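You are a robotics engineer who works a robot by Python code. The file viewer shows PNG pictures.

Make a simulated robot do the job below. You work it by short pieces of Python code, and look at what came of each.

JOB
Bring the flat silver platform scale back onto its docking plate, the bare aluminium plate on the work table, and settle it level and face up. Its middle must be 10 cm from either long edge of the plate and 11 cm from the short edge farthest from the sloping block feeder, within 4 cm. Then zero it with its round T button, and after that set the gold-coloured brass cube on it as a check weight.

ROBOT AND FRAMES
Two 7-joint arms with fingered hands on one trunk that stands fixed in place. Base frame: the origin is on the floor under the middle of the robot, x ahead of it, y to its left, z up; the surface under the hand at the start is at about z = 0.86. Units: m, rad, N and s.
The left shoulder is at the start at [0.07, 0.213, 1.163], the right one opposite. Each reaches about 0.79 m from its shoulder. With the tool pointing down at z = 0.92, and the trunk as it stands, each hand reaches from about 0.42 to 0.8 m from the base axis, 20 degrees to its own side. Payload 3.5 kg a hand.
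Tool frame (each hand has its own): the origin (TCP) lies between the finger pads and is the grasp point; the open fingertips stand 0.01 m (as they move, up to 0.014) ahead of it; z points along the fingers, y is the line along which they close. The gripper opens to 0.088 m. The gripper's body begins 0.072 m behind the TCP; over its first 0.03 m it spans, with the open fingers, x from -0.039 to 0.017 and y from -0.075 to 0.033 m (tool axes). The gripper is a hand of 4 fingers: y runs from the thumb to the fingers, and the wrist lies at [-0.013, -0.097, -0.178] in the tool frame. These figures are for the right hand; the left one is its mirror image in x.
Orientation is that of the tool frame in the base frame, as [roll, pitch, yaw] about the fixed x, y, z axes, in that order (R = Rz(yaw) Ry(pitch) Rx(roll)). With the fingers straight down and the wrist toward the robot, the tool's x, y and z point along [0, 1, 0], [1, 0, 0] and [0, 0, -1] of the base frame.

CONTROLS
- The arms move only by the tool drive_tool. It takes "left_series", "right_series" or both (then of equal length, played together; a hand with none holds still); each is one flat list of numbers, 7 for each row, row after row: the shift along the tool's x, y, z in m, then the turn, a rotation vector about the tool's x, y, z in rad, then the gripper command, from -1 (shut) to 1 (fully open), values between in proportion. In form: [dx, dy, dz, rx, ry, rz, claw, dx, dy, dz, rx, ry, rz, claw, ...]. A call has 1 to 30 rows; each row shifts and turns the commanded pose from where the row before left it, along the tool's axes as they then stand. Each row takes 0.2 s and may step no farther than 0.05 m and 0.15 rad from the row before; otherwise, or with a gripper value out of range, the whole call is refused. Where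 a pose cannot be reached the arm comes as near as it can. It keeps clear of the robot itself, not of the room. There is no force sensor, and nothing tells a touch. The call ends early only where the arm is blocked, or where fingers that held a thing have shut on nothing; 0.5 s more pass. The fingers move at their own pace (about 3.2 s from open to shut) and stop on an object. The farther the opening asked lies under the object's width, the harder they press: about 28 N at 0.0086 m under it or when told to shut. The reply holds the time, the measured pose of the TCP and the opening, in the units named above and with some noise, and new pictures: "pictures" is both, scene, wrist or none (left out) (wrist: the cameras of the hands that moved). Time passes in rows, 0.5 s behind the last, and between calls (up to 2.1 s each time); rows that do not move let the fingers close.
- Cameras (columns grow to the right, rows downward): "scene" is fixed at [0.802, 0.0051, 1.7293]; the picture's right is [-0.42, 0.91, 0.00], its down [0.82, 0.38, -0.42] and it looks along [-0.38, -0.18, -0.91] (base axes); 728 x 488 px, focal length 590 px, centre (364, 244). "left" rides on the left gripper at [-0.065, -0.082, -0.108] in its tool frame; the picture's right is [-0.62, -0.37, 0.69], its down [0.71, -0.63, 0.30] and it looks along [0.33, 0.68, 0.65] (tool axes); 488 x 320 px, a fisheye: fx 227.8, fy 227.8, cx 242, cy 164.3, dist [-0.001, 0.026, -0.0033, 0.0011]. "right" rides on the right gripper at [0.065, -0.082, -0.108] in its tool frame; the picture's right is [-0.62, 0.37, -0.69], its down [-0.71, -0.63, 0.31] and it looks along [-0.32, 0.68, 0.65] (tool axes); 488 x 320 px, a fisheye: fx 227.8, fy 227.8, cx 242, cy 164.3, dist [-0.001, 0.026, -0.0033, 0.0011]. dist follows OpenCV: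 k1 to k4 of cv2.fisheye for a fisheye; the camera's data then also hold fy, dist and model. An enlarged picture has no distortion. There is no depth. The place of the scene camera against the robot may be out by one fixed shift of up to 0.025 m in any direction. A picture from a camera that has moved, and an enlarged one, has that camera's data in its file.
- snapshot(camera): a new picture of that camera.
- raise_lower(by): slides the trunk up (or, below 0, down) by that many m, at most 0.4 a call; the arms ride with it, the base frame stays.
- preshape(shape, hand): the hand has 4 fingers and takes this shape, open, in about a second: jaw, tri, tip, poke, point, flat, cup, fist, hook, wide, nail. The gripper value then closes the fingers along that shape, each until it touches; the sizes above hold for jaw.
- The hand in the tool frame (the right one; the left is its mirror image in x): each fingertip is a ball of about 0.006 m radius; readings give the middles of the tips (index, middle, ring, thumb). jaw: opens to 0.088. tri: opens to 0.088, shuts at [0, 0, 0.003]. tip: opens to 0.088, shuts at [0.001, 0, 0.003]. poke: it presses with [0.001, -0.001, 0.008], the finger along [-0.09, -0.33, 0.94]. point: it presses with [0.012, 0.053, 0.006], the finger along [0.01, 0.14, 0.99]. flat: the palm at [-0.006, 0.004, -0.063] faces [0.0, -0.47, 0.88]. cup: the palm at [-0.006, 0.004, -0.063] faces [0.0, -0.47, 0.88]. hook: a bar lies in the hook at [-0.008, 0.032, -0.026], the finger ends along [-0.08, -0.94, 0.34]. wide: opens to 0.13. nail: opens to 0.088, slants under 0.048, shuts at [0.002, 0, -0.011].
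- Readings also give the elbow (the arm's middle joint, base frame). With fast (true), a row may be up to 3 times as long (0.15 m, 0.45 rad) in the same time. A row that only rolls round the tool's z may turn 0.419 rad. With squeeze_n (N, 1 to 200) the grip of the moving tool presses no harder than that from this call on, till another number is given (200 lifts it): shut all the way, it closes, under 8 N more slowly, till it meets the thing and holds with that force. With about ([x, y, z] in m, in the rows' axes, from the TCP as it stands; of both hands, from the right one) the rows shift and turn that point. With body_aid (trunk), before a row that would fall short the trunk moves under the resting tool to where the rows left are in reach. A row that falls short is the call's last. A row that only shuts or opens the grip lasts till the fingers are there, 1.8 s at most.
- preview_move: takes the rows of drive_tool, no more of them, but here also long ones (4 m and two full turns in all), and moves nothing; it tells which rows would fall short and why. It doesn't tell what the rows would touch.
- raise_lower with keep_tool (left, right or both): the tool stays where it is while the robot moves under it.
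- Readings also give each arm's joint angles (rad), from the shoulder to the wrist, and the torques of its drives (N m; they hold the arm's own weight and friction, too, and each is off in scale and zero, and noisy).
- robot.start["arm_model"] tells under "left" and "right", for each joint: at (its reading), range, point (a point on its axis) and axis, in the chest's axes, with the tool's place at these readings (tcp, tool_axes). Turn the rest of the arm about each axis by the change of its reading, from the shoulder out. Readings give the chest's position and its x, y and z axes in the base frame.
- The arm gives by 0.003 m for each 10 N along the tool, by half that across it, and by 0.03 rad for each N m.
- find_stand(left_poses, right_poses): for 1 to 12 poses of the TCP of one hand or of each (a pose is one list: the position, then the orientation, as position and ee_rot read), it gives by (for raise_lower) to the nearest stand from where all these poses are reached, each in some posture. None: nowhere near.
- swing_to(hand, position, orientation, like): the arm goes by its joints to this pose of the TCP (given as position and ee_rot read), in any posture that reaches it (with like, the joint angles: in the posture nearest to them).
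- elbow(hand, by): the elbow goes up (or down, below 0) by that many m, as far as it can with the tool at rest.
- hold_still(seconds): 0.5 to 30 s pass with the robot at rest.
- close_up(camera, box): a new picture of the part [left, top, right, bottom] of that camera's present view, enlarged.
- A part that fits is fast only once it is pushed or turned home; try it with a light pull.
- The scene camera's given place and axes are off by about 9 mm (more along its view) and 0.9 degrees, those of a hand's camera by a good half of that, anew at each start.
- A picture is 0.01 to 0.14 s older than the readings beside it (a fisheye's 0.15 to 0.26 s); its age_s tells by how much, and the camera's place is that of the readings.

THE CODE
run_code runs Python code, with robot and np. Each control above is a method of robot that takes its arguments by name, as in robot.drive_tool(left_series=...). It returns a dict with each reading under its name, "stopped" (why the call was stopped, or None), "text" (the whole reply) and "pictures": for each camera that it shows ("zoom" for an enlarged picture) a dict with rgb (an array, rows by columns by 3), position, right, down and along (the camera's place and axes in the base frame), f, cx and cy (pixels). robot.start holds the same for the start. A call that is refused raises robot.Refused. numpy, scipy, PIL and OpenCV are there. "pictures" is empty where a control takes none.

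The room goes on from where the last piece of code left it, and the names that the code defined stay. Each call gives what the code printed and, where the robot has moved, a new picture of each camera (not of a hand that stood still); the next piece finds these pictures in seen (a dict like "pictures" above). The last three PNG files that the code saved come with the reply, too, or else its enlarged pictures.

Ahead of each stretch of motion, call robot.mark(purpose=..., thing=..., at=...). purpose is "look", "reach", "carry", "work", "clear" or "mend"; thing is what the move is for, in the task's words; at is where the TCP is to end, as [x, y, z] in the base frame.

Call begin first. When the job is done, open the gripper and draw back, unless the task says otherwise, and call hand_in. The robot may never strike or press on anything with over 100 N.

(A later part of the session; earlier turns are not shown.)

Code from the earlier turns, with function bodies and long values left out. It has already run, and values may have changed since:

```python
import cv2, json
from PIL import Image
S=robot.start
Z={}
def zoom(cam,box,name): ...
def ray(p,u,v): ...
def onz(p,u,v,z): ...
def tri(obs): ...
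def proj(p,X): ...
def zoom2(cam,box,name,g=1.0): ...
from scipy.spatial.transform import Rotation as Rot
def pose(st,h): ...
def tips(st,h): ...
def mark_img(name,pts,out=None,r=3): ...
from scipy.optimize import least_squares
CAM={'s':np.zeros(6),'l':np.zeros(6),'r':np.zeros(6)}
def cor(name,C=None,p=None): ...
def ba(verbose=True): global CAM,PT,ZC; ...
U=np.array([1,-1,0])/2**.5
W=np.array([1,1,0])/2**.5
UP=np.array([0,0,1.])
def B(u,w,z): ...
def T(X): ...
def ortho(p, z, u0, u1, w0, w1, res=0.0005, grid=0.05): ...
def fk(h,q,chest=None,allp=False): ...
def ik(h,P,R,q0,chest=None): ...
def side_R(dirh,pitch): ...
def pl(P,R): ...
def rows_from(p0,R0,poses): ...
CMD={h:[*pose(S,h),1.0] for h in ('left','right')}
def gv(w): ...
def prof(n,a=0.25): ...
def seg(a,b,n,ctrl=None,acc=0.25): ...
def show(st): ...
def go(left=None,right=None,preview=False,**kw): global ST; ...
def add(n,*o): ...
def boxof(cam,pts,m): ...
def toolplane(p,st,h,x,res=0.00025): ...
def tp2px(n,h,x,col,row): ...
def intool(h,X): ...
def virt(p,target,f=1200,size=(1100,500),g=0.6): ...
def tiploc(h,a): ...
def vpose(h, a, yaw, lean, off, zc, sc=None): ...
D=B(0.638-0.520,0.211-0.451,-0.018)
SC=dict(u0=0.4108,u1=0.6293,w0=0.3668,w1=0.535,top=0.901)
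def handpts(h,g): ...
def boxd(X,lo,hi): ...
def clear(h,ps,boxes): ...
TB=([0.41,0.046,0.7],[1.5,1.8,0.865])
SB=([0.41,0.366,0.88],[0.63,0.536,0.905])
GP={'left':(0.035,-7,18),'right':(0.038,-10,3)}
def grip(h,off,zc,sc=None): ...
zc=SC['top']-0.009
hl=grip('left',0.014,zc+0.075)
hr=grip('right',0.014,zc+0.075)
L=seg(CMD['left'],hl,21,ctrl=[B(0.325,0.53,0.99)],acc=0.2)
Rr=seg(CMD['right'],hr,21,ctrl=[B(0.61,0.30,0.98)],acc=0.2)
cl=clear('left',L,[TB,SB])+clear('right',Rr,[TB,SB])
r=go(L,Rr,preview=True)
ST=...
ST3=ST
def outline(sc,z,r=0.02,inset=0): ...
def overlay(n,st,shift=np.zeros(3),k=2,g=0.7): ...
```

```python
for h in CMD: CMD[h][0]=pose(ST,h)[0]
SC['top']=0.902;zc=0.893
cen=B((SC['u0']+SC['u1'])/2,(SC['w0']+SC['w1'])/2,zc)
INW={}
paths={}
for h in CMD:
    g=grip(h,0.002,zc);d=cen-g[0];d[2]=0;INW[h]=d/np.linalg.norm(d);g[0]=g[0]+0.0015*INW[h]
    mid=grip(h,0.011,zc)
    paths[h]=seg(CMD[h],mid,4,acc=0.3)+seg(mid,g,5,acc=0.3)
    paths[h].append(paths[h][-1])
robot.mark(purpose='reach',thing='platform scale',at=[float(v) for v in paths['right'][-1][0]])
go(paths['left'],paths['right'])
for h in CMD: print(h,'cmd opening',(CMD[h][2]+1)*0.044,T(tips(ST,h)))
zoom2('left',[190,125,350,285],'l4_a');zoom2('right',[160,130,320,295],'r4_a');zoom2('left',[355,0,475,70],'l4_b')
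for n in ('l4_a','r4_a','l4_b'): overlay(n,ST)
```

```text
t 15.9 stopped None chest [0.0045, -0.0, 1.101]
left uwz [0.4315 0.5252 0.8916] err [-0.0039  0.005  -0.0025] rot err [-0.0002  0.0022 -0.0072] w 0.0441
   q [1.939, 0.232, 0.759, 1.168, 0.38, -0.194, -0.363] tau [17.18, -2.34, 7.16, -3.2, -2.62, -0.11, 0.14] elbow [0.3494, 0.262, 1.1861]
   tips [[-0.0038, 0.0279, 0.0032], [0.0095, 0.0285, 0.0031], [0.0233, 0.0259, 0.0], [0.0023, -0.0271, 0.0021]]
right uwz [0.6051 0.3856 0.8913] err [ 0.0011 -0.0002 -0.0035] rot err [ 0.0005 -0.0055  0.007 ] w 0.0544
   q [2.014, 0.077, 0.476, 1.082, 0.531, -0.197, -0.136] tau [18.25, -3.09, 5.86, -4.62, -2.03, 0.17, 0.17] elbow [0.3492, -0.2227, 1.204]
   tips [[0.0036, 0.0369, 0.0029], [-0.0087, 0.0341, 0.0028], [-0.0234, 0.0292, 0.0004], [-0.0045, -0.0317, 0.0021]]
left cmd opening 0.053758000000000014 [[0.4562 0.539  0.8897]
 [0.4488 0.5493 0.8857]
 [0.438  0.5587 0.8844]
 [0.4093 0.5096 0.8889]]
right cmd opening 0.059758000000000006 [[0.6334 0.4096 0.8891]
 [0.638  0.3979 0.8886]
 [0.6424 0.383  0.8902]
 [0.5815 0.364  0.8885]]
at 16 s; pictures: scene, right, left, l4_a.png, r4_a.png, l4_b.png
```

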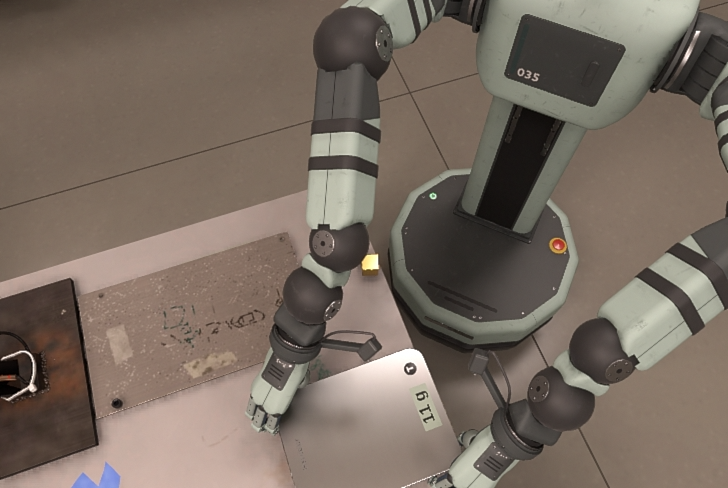

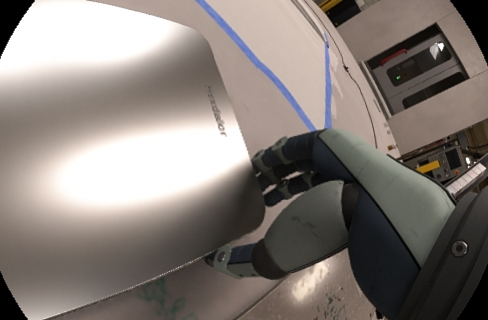

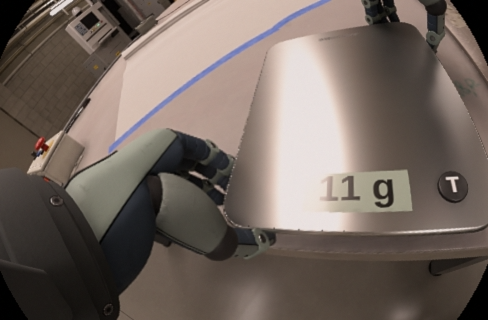

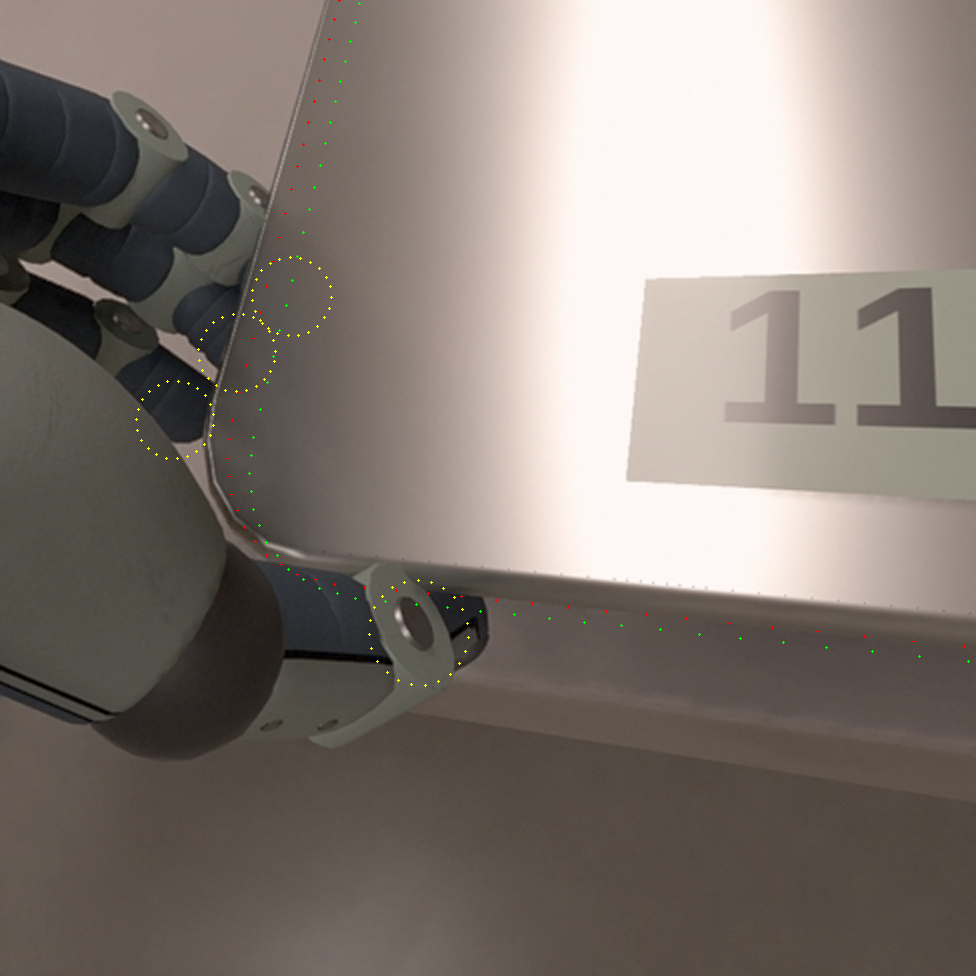

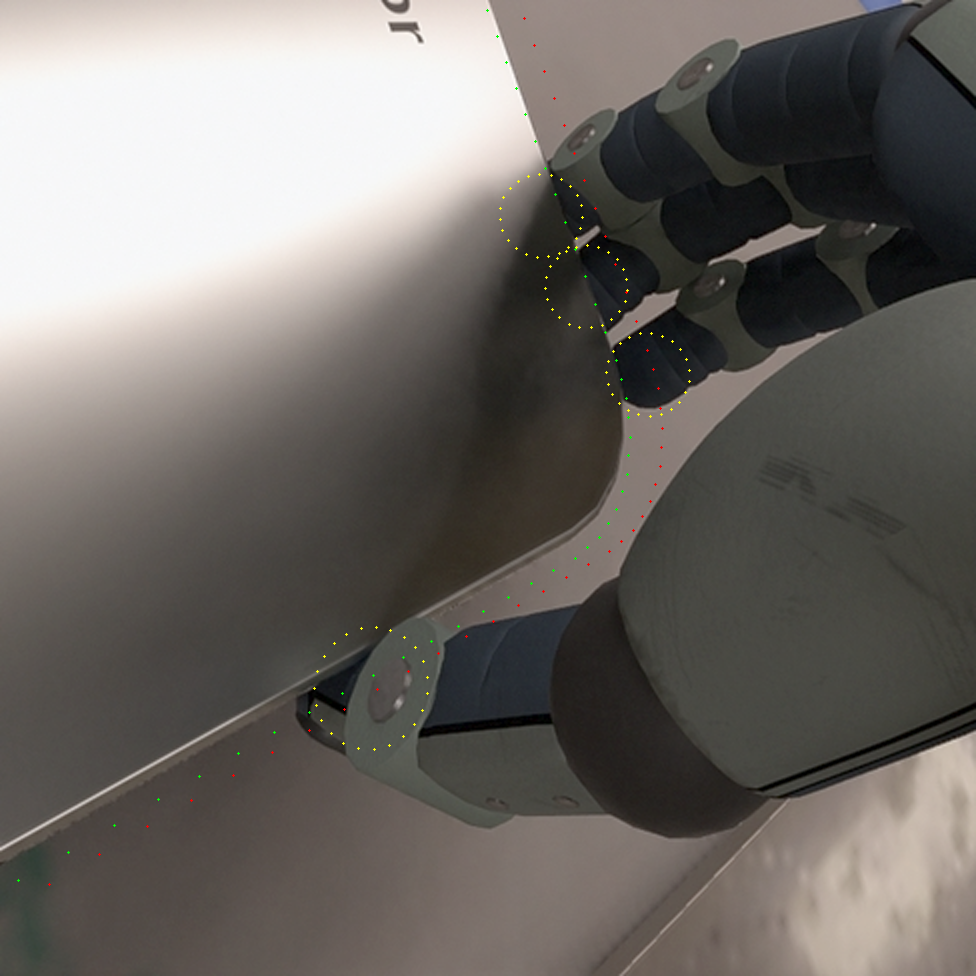

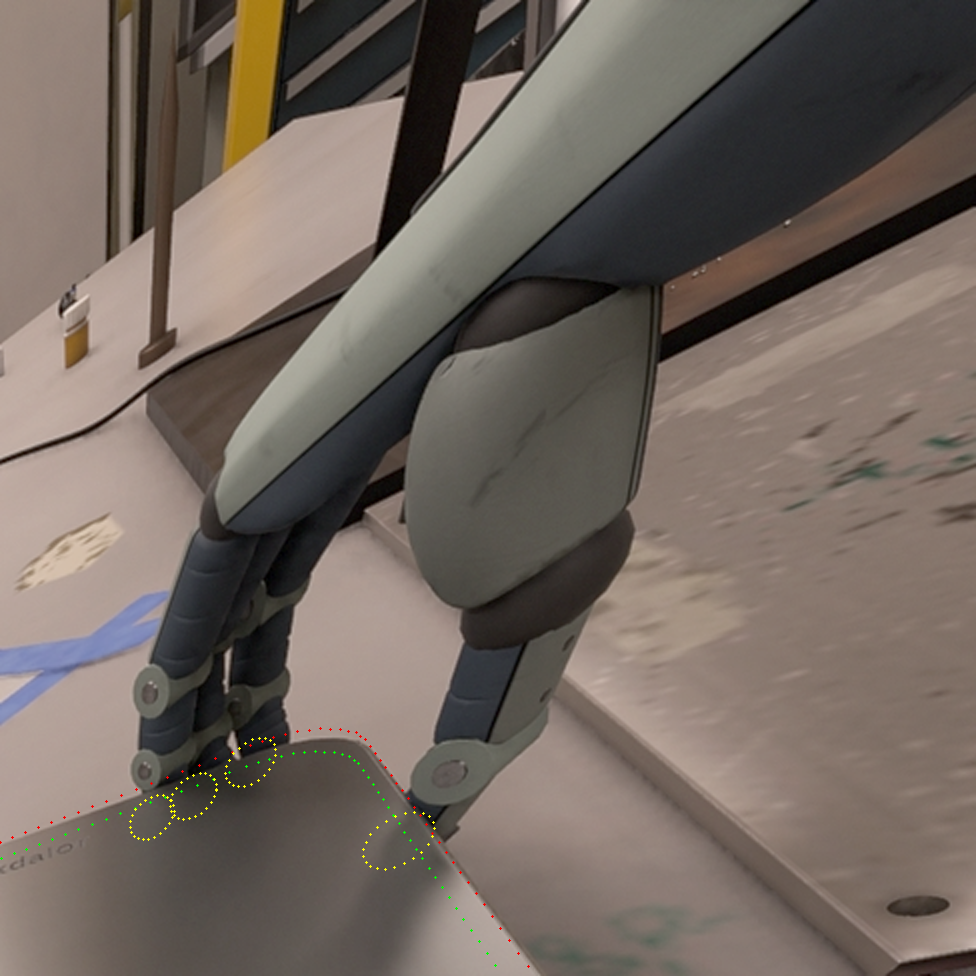

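```python
ST4=ST
for k in ('scene','left','right'): Z[k[0]+'4']=seen[k]
def jac(h,q):
    q=np.array(q);p,R=fk(h,q);Jm=[]
    for i in range(7):
        dq=q.copy();dq[i]+=1e-5;p2,R2=fk(h,dq);Jm.append(np.r_[(p2-p),Rot.from_matrix(R2@R.T).as_rotvec()]/1e-5)
    return np.array(Jm)
def force(h,a,b):
    dt=np.array(b[h+'_joint torques'])-np.array(a[h+'_joint torques'])
    w=np.array([.5,.5,1,1,3,3,3])
    return np.linalg.lstsq(jac(h,b[h+'_joint angles'])[:,:3]*w[:,None],dt*w,rcond=None)[0]
for h in CMD: print(h,'force by hand',force(h,ST3,ST4))
robot.mark(purpose='carry',thing='platform scale',at=[float(v) for v in CMD['right'][0]+D])
def both(d,n,ctrl=None,acc=0.3):
    return [seg(CMD[h],(CMD[h][0]+d,CMD[h][1],CMD[h][2]),n,ctrl=[CMD[h][0]+c for c in (ctrl or [])],acc=acc) for h in ('left','right')]
go(*both(0.012*UP,4))
ST5=ST
for h in CMD: print(h,'force by hand',force(h,ST3,ST5),T(tips(ST,h)))
zoom2('left',[190,125,350,285],'l5_a');zoom2('right',[160,130,320,295],'r5_a');zoom2('left',[355,0,475,70],'l5_b')
for n in ('l5_a','r5_a','l5_b'): overlay(n,ST,shift=0.012*UP)
```

```text
left force by hand [-1.6089 -6.0502  3.7603]
right force by hand [-2.04    6.5303  3.9879]
t 17.0 stopped None chest [0.0045, -0.0, 1.101]
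left uwz [0.4329 0.5214 0.9033] err [-0.0024  0.0012 -0.0028] rot err [ 0.0024  0.0022 -0.0053] w 0.0482
   q [1.963, 0.232, 0.763, 1.175, 0.391, -0.208, -0.358] tau [17.58, -1.09, 6.13, -3.46, -1.85, 0.23, 0.19] elbow [0.3488, 0.2581, 1.1951]
   tips [[-0.0043, 0.03, 0.0033], [0.0087, 0.0315, 0.004], [0.0233, 0.0259, 0.0], [0.0029, -0.0316, 0.0019]]
right uwz [0.6054 0.3862 0.9026] err [ 0.0014  0.0003 -0.0042] rot err [ 0.0007 -0.0034  0.003 ] w 0.0578
   q [2.037, 0.077, 0.478, 1.086, 0.536, -0.218, -0.14] tau [18.04, -1.1, 4.72, -4.71, -1.3, 0.27, 0.11] elbow [0.3457, -0.2194, 1.2113]
   tips [[0.0055, 0.0382, 0.0028], [-0.0092, 0.035, 0.003], [-0.0234, 0.0292, 0.0004], [-0.0026, -0.0351, 0.0016]]
left force by hand [-1.4516 -3.03    3.5964] [[0.4596 0.536  0.9014]
 [0.4532 0.5464 0.8967]
 [0.4395 0.5549 0.8961]
 [0.4067 0.5036 0.9007]]
right force by hand [-2.3746  3.7424  3.7467] [[0.6335 0.4126 0.9006]
 [0.6393 0.3987 0.8997]
 [0.6427 0.3837 0.9015]
 [0.578  0.3641 0.9004]]
at 17 s; pictures: scene, right, left, l5_a.png, r5_a.png, l5_b.png
```

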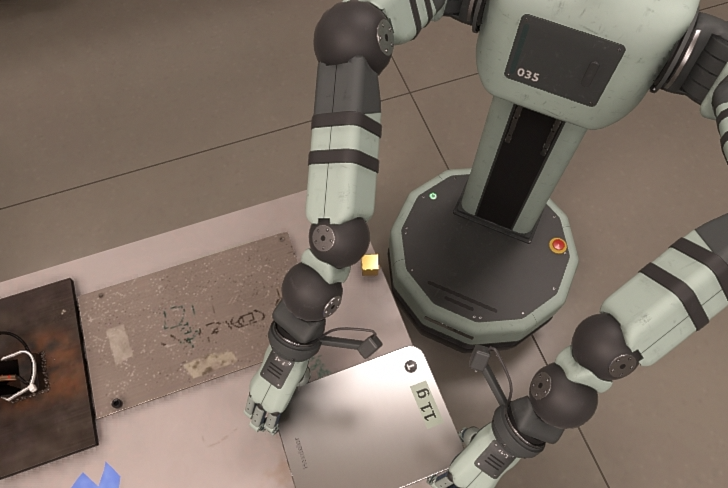

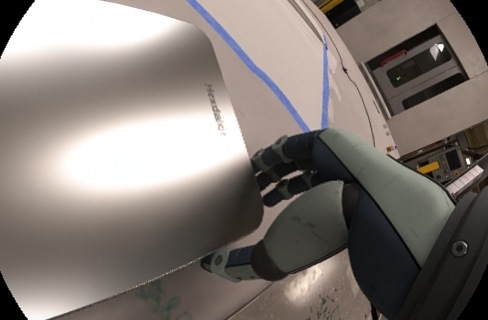

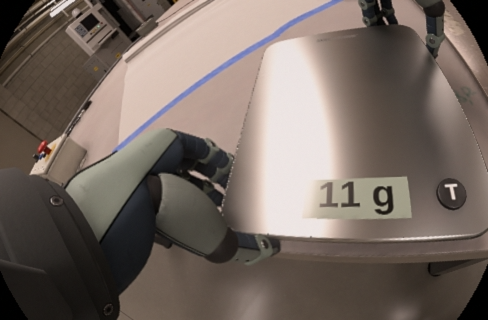

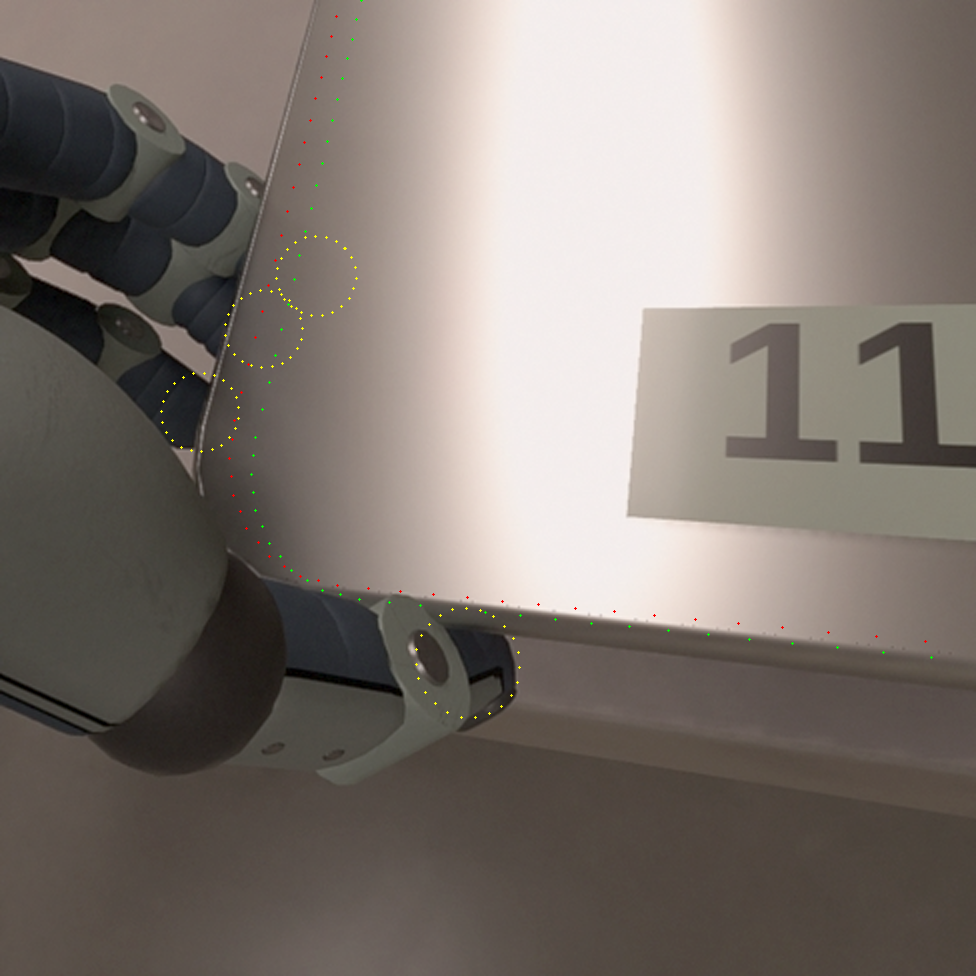

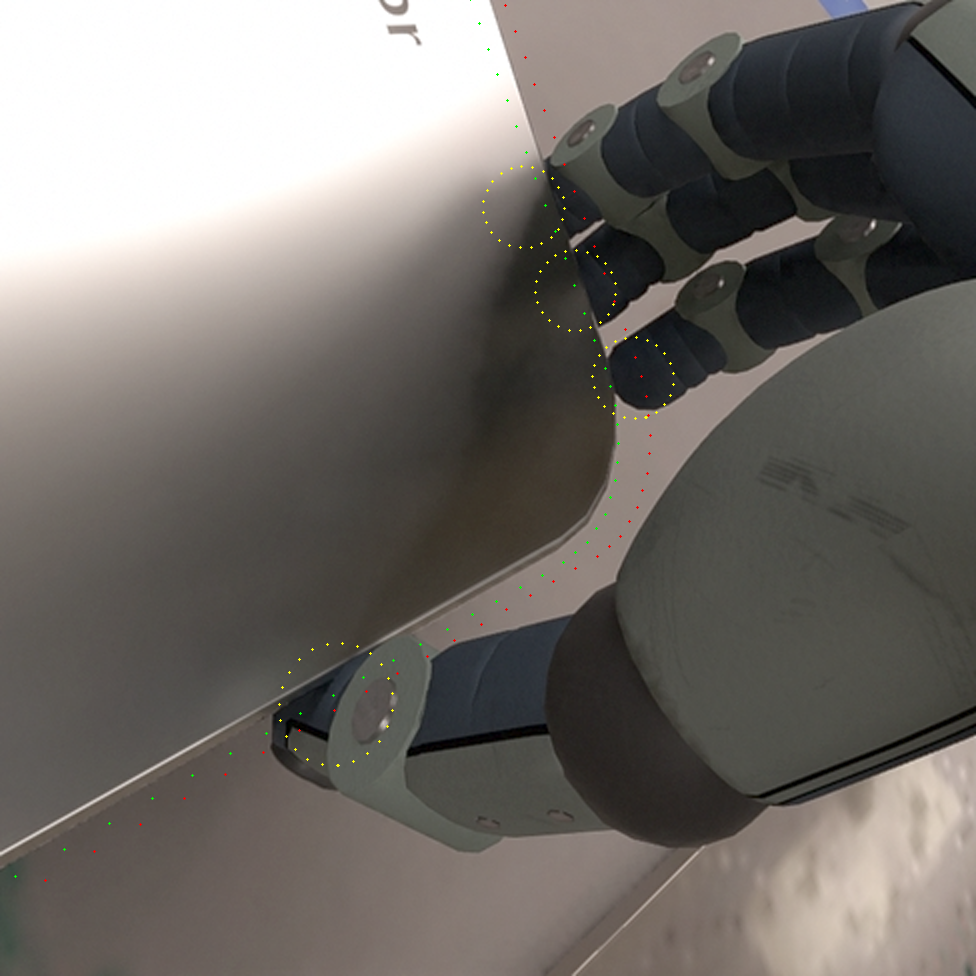

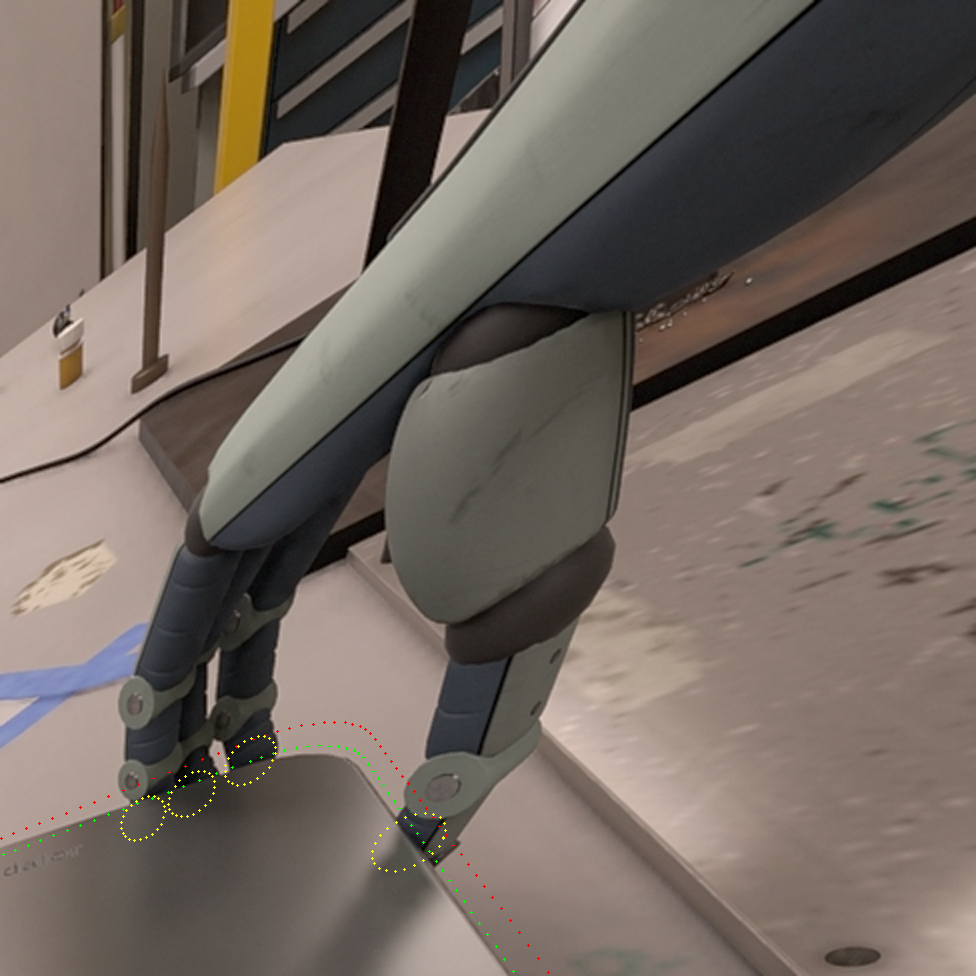

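```python
zoom2('scene',[255,335,475,488],'s5_sc');zoom2('left',[290,160,488,260],'l5_d',0.7);zoom2('right',[0,0,280,320],'r5_sc',0.7)
```

```text
at 17 s; pictures: s5_sc.png, l5_d.png, r5_sc.png
```

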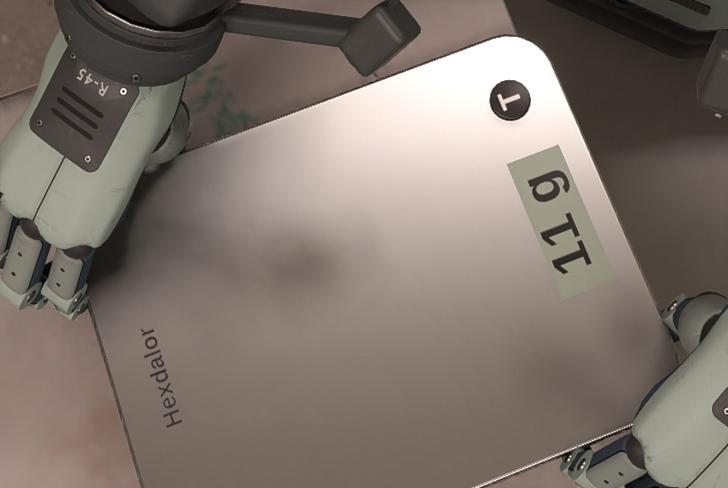

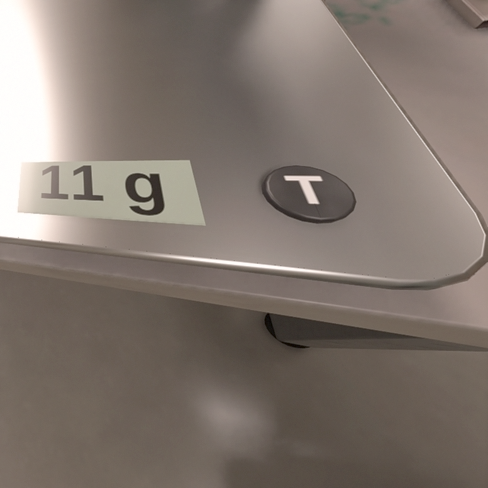

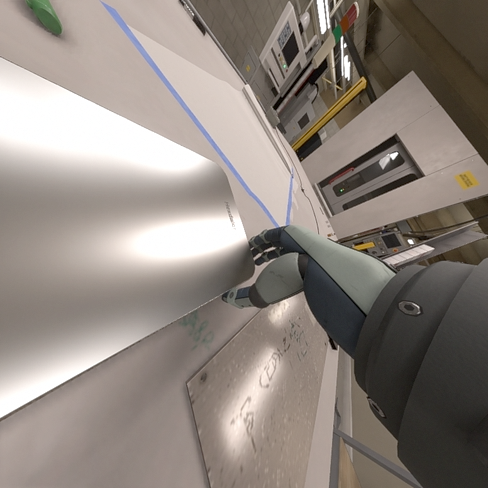

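```python
c0=B(0.52005,0.4509,0.9012);HL,HW=0.10925,0.0841
LOC={n:T(PT[n]-c0)*[1,1,0] for n in ('d1','d2','d3','d4')};LOC['T']=T(PT['T']-c0)*[1,1,0]+[0,0,0.0015]
M=np.stack([U,W,UP],1)
def fitscale(pts,edges,x0,level=False):
    def res(x):
        R=M@Rot.from_rotvec(x[3:]).as_matrix();c=B(*x[:3]);r=[]
        for n,a,u,v in pts:
            o,d=ray(cor(a),u,v);e=c+R@LOC[n]-o;r+=list(e-d*(e@d))
        for ed,a,u,v in edges:
            o,d=ray(cor(a),u,v)
            p,t={'far':([HL,0,-.0005],[0,1,0]),'near':([-HL,0,-.0005],[0,1,0]),'left':([0,HW,-.0005],[1,0,0]),'right':([0,-HW,-.0005],[1,0,0])}[ed]
            n_=np.cross(R@t,d);r.append((c+R@p-o)@n_/np.linalg.norm(n_))
        if level: r+=list(x[3:5]*10)
        return np.array(r)*1000
    s=least_squares(res,np.r_[x0,0,0,0],x_scale=0.01);print('centre top',s.x[:3],'rot deg',np.degrees(s.x[3:]),'rms mm',np.sqrt(np.mean(s.fun**2)))
    return B(*s.x[:3]),M@Rot.from_rotvec(s.x[3:]).as_matrix()
c,R=fitscale([('d1','s5_sc',507,163.5),('d2','s5_sc',559,145),('d3','s5_sc',615,279),('d4','s5_sc',563,300),('T','s5_sc',510,100),
  ('d1','l5_d',191,160),('d2','l5_d',206,225.5),('d3','l5_a',313.5,258),('d4','l5_a',322,154.5),('T','l5_d',309,194)],
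  [('far','r5_a',245,0),('far','r5_a',300,165),('right','r5_a',0,425),('right','r5_a',250,283),('far','l5_b',0,425),('far','l5_b',125,382),('right','l5_b',255,487),('right','l5_b',195,403),
   ('left','l5_a',158,0),('left','l5_a',105,200),('right','l5_d',322,0),('right','l5_d',460,190),('far','s5_sc',141,487),('far','s5_sc',97,330),('right','s5_sc',200,148),('left','s5_sc',480,486),('left','r5_sc',0,57),('left','r5_sc',190,148)],[0.52,0.45,0.91])
for h in CMD: print(h,(tips(ST,h)-c)@R)
```

```text
centre top [0.5187 0.4526 0.9146] rot deg [3.9339 0.3201 0.6345] rms mm 0.798649808499056
left [[-0.0581  0.0829 -0.0192]
 [-0.0643  0.0931 -0.0246]
 [-0.078   0.1016 -0.0259]
 [-0.1114  0.0511 -0.018 ]]
right [[ 0.1144 -0.0421 -0.0105]
 [ 0.12   -0.0561 -0.0105]
 [ 0.1232 -0.071  -0.0076]
 [ 0.0583 -0.09   -0.0077]]
at 17 s; pictures: none, as the robot has not moved
```

```python
L=seg(CMD['left'],(CMD['left'][0]+0.0025*INW['left'],CMD['left'][1],gv(0.0465)),3)
Rr=seg(CMD['right'],(CMD['right'][0]+0.0025*INW['right'],CMD['right'][1],gv(0.056)),3)
L+=seg(L[-1],(L[-1][0]+0.008*UP,*L[-1][1:]),3);Rr+=seg(Rr[-1],(Rr[-1][0]+0.010*UP,*Rr[-1][1:]),3)
go(L,Rr)
ST6=ST
for h in CMD: print(h,'force by hand',force(h,ST3,ST),T(tips(ST,h)))
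zoom2('scene',[255,335,475,488],'s6_sc');zoom2('left',[290,160,488,260],'l6_d',0.7)
zoom2('left',[190,125,350,285],'l6_a');zoom2('right',[160,130,320,295],'r6_a');zoom2('left',[355,0,475,70],'l6_b')
for n in ('l6_a','r6_a','l6_b'): overlay(n,ST,shift=0.02*UP)
```

```text
t 19.1 stopped None chest [0.0043, -0.0002, 1.1027]
left uwz [0.4368 0.5191 0.9133] err [-0.0005  0.0004 -0.0008] rot err [ 0.0016 -0.0008 -0.0015] w 0.0465
   q [1.977, 0.22, 0.766, 1.166, 0.401, -0.225, -0.349] tau [15.92, 0.77, 3.99, -4.47, -0.76, 0.31, 0.03] elbow [0.3465, 0.2557, 1.202]
   tips [[-0.0053, 0.0292, 0.0024], [0.0095, 0.0298, 0.0029], [0.0229, 0.0285, 0.0002], [-0.0004, -0.0307, 0.0026]]
right uwz [0.601  0.3891 0.9161] err [-0.001   0.0018 -0.0007] rot err [-0.0005 -0.0004  0.0061] w 0.0564
   q [2.058, 0.068, 0.483, 1.082, 0.546, -0.237, -0.134] tau [15.83, 0.08, 2.27, -5.06, -0.29, 0.32, -0.04] elbow [0.3419, -0.219, 1.2177]
   tips [[0.005, 0.0336, 0.0026], [-0.0097, 0.0337, 0.0045], [-0.0229, 0.0331, -0.0001], [0.0004, -0.0336, 0.0025]]
left force by hand [-1.4927  1.0929  2.0093] [[0.4633 0.5325 0.9126]
 [0.4552 0.5439 0.9076]
 [0.4458 0.5537 0.906 ]
 [0.4133 0.4992 0.911 ]]
right force by hand [-1.0587 -0.2507  0.4478] [[0.6257 0.4125 0.9143]
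 [0.6341 0.4005 0.9116]
 [0.6412 0.3891 0.9155]
 [0.5731 0.3705 0.9131]]
at 19 s; pictures: scene, right, left, l6_a.png, r6_a.png, l6_b.png
```

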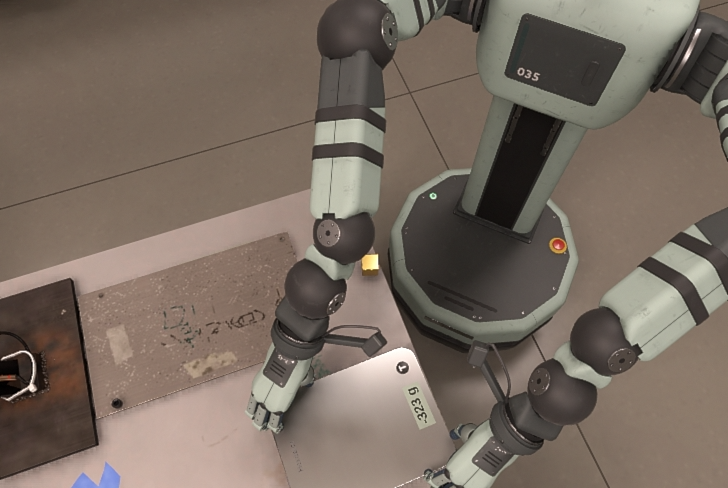

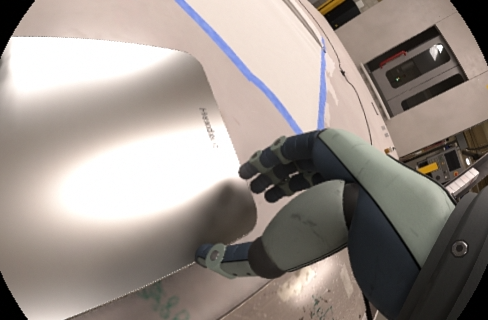

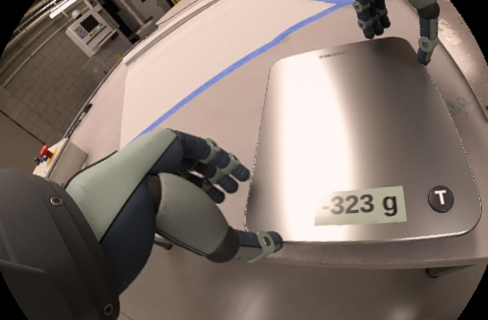

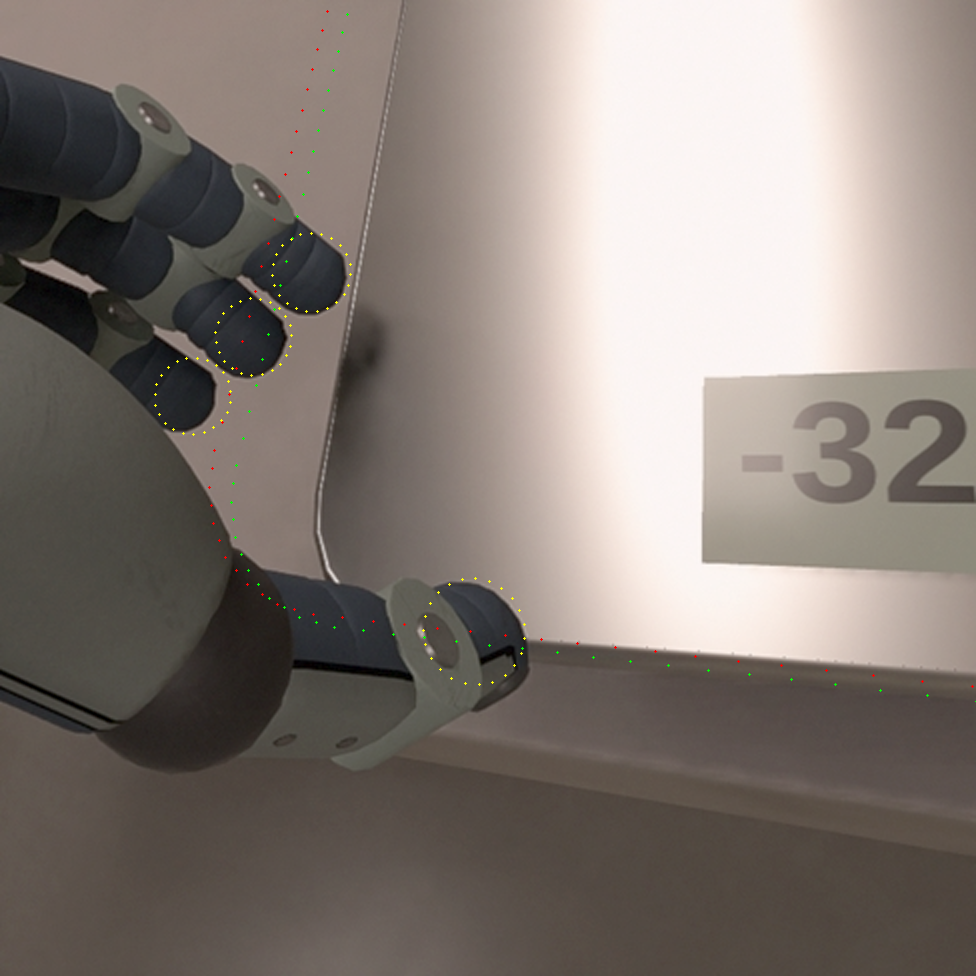

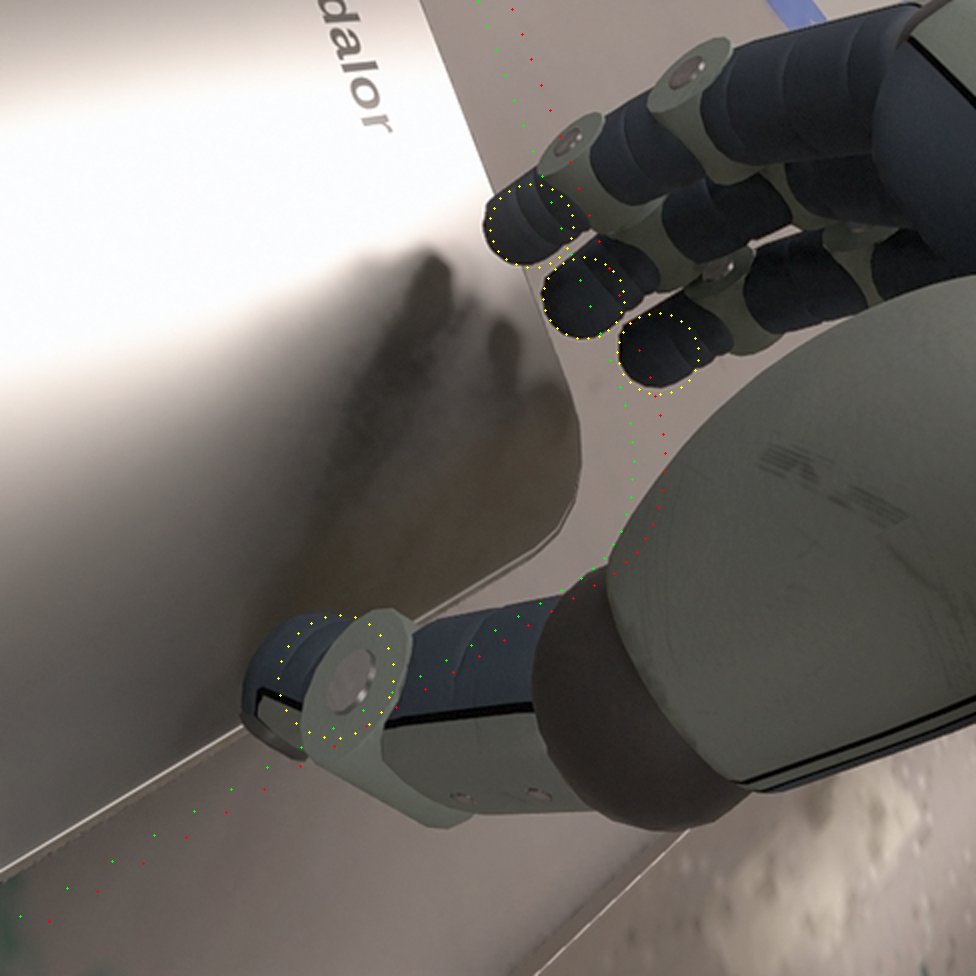

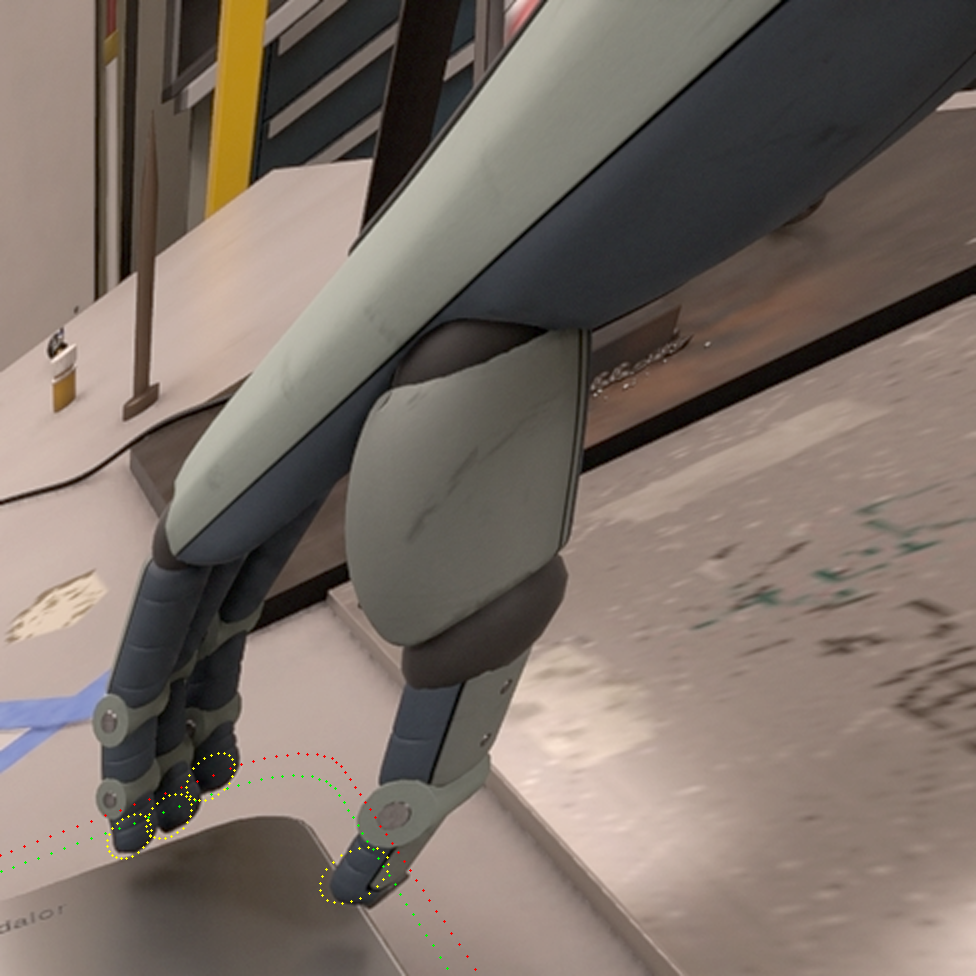

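```python
for n in ('s6_sc','l6_d'): Image.fromarray(((Z[n]['rgb']/255)**0.8*255).astype(np.uint8)).save(n+'.png')
zoom2('right',[0,0,280,320],'r6_sc',0.7)
```

```text
at 19 s; pictures: s6_sc.png, l6_d.png, r6_sc.png
```

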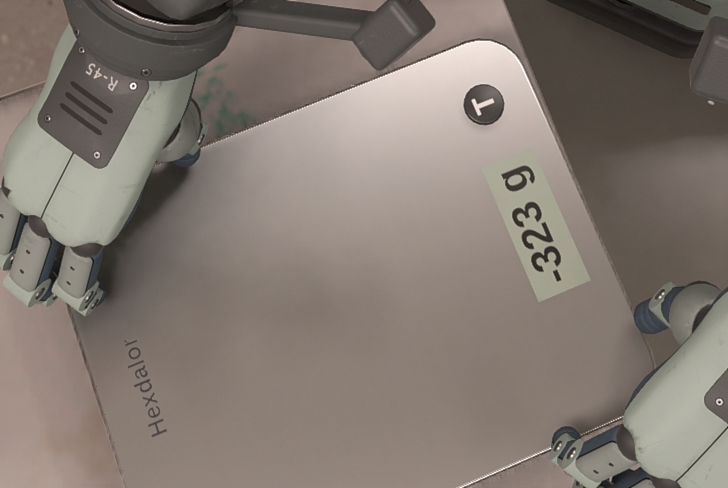

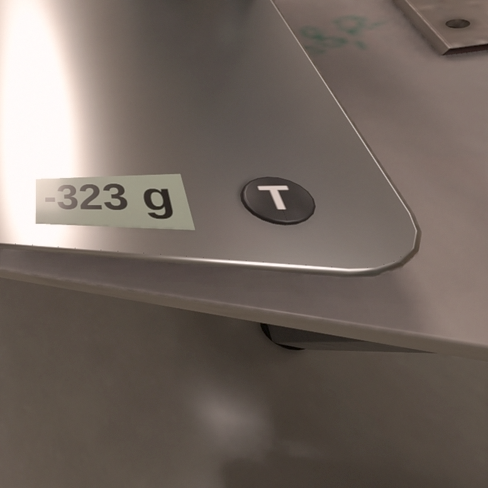

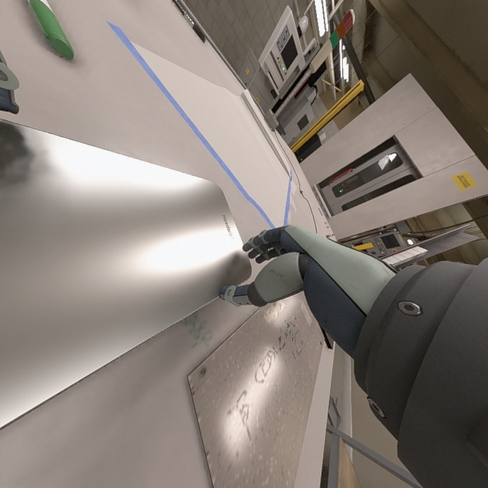

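```python
P6=[('d1','s6_sc',482,168),('d2','s6_sc',533.5,149),('d3','s6_sc',591,281),('d4','s6_sc',539,302),('T','s6_sc',483.5,104.5),
  ('d1','l6_d',181,173.5),('d2','l6_d',195,230),('d3','l6_a',351,281),('d4','l6_a',352.5,189),('T','l6_d',277.5,200)]
E6=[('far','r6_a',210,0),('far','r6_a',278,175),('right','r6_a',0,436),('right','r6_a',255,284),('far','l6_b',0,444),('far','l6_b',105,415),('right','l6_b',208,487),('right','l6_b',165,424),
   ('left','l6_a',201,0),('left','l6_a',164,220),('right','l6_d',272,0),('right','l6_d',400,195),('far','s6_sc',124,487),('far','s6_sc',74,325),('right','s6_sc',210,143),('left','s6_sc',460,487),('left','r6_sc',0,120),('left','r6_sc',190,175)]
fitscale(P6,E6,[0.52,0.45,0.91])
c6,R6=fitscale(P6,E6,[0.52,0.45,0.91],level=True)
SC0=dict(u0=-HL,u1=HL,w0=-HW,w1=HW,top=0)
GP={'left':(0.034,-8,18),'right':(0.037,-11,15)}
def grip2(h,off,dz,c,R):
    a,yaw,lean=GP[h];P,RR=vpose(h,a,yaw,lean,off,dz,SC0);Q=R@M.T
    return [c+Q@P,Q@RR,gv(2*a-0.012)]
cT=B(0.637,0.211,0.8645+0.0174)
ways=[(0.012,0.012,c6,R6),(0.012,-0.016,c6,R6),(-0.002,-0.016,c6,R6),(-0.002,0.01,c6,R6),(-0.002,0.015,(c6+cT)/2,M),(-0.002,0.01,cT,M),(-0.002,-0.01,cT,M),(-0.002,-0.01,cT+0.01*U,M)]
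r=go([grip2('left',*w) for w in ways],[grip2('right',*w) for w in ways],preview=True)
g=grip2('left',-0.002,-0.01,cT,M);print(ik('left',g[0],g[1],np.array(ST['left_joint angles']),chest=ST['chest position']))
for h in CMD:
    g=grip2(h,-0.002,-0.016,c6,R6);print(h,(g[0]+tiploc(h,GP[h][0])@g[1].T-c6)@R6)
```

```text
centre top [0.5267 0.4494 0.9014] rot deg [-0.1358 -0.6609  1.8091] rms mm 1.2771841486760074
centre top [0.5268 0.4494 0.9016] rot deg [-0.0001 -0.0003  1.7647] rms mm 1.3011067982628963
left_series 8 max step 0.13213230889291896 0.030799953939138962
right_series 8 max step 0.13288674940668294 0.21032788091355795
every row is in reach
left fingertips at the last pose, as now bent (base frame): [[0.624, -0.213, 0.871], [0.626, -0.2, 0.867], [0.628, -0.186, 0.865], [0.565, -0.2, 0.869]]
right fingertips at the last pose, as now bent (base frame): [[0.654, -0.408, 0.87], [0.651, -0.422, 0.865], [0.648, -0.435, 0.866], [0.586, -0.4, 0.869]]
(array([ 1.8311, -0.4014,  0.8934,  0.87  ,  0.622 , -0.0961, -0.064 ]), np.float64(5.713673025619785e-06), np.float64(3.3831362930954165e-05))
left [[-0.0511  0.0821 -0.016 ]
 [-0.0581  0.0927 -0.0205]
 [-0.0667  0.1041 -0.0222]
 [-0.1072  0.0449 -0.016 ]]
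right [[ 0.1072 -0.0378 -0.016 ]
 [ 0.1151 -0.048  -0.0199]
 [ 0.1232 -0.0599 -0.0208]
 [ 0.0489 -0.0821 -0.016 ]]
at 19 s; pictures: scene
```

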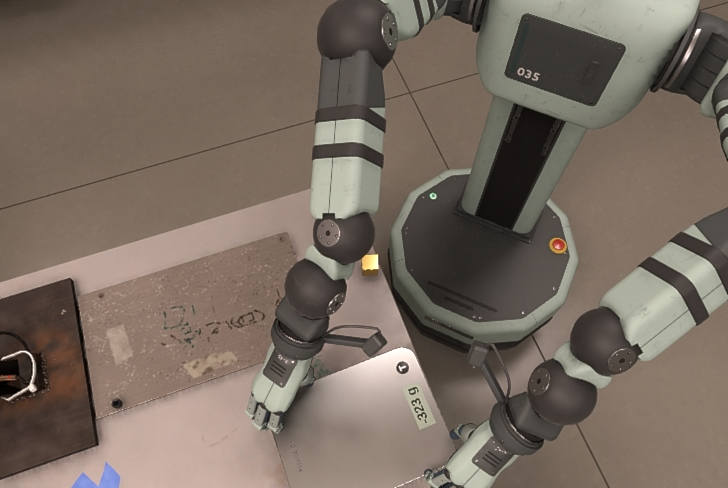

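```python
GP={'left':(0.033,-8,18),'right':(0.037,-11,15)}
DZ={'left':-0.0145,'right':-0.0165}
paths={}
for h in CMD:
    a=grip2(h,0.012,0.008,c6,R6);b=grip2(h,0.009,DZ[h],c6,R6);g=grip2(h,-0.002,DZ[h],c6,R6)
    paths[h]=seg(CMD[h],a,5,ctrl=[grip2(h,0.011,0.014,c6,R6)[0]],acc=0.25)+seg(a,b,4,ctrl=[grip2(h,0.0135,DZ[h]+0.002,c6,R6)[0]],acc=0.15)+seg(b,g,5,acc=0.25)
robot.mark(purpose='mend',thing='platform scale',at=[float(v) for v in paths['right'][-1][0]])
go(paths['left'],paths['right'])
ST7=ST
for h in CMD: print(h,'force by hand',force(h,ST6,ST),(tips(ST,h)-c6)@R6)
def overlay2(n,st,c,R,k=2,g=0.7):
    p=cor(n);im=cv2.resize(((p['rgb']/255)**g*255).astype(np.uint8),None,fx=k,fy=k,interpolation=cv2.INTER_CUBIC)
    for z,col in ((0,(255,0,0)),(-0.0057,(0,255,0))):
        X=T(outline(SC0,z))@R.T+c;X=X[(X-p['position'])@p['along']>0.02]
        for u,v in proj(p,X): cv2.circle(im,(int(u*k),int(v*k)),1,col,-1)
    for h in ('left','right'):
        for X in tips(st,h):
            d=X-p['position'];dn=d/np.linalg.norm(d)
            if dn@p['along']<0.1: continue
            a=np.cross(dn,UP);a/=np.linalg.norm(a);b=np.cross(dn,a)
            for u,v in proj(p,[X+0.006*(a*np.cos(t)+b*np.sin(t)) for t in np.linspace(0,6.28,24)]): cv2.circle(im,(int(u*k),int(v*k)),1,(255,255,0),-1)
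    Image.fromarray(im).save(n+'.png');return im
def views(i,c,R):
    zoom2('left',[190,125,350,285],f'l{i}_a');zoom2('right',[160,130,320,295],f'r{i}_a');zoom2('left',[355,0,475,70],f'l{i}_b')
    for n in (f'l{i}_a',f'r{i}_a',f'l{i}_b'): overlay2(n,ST,c,R)
views(7,c6,R6)
```

```text
t 22.3 stopped None chest [0.0045, -0.0014, 1.1029]
left uwz [0.4419 0.5164 0.8869] err [-0.0015  0.0029 -0.0013] rot err [ 0.0048  0.0032 -0.004 ] w 0.0548
   q [1.923, 0.195, 0.756, 1.143, 0.38, -0.187, -0.335] tau [17.19, -1.95, 6.81, -2.99, -2.42, 0.17, 0.18] elbow [0.3524, 0.2492, 1.1842]
   tips [[-0.0046, 0.0328, 0.003], [0.0092, 0.0323, 0.0028], [0.0231, 0.0295, -0.0005], [0.0024, -0.036, 0.0014]]
right uwz [0.6108 0.3895 0.8835] err [ 0.0021 -0.0003 -0.0029] rot err [-0.004  -0.0028  0.0072] w 0.0631
   q [1.972, 0.222, 0.536, 1.103, 0.363, -0.176, -0.133] tau [16.74, -3.07, 6.05, -3.34, -2.02, -0.05, 0.07] elbow [0.3476, -0.2609, 1.1949]
   tips [[0.0043, 0.0392, 0.0035], [-0.0099, 0.037, 0.0043], [-0.022, 0.0367, 0.0005], [-0.0015, -0.0386, 0.0023]]
left force by hand [ 1.0674 -6.7814  0.5672] [[-0.0535  0.0852 -0.0164]
 [-0.0619  0.0954 -0.0204]
 [-0.0727  0.1051 -0.0215]
 [-0.1127  0.0494 -0.0166]]
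right force by hand [-0.1349  7.1983  0.9377] [[ 0.112  -0.0366 -0.0202]
 [ 0.1176 -0.049  -0.0246]
 [ 0.1244 -0.0598 -0.0241]
 [ 0.0504 -0.0845 -0.021 ]]
at 22 s; pictures: scene, right, left, l7_a.png, r7_a.png, l7_b.png
```

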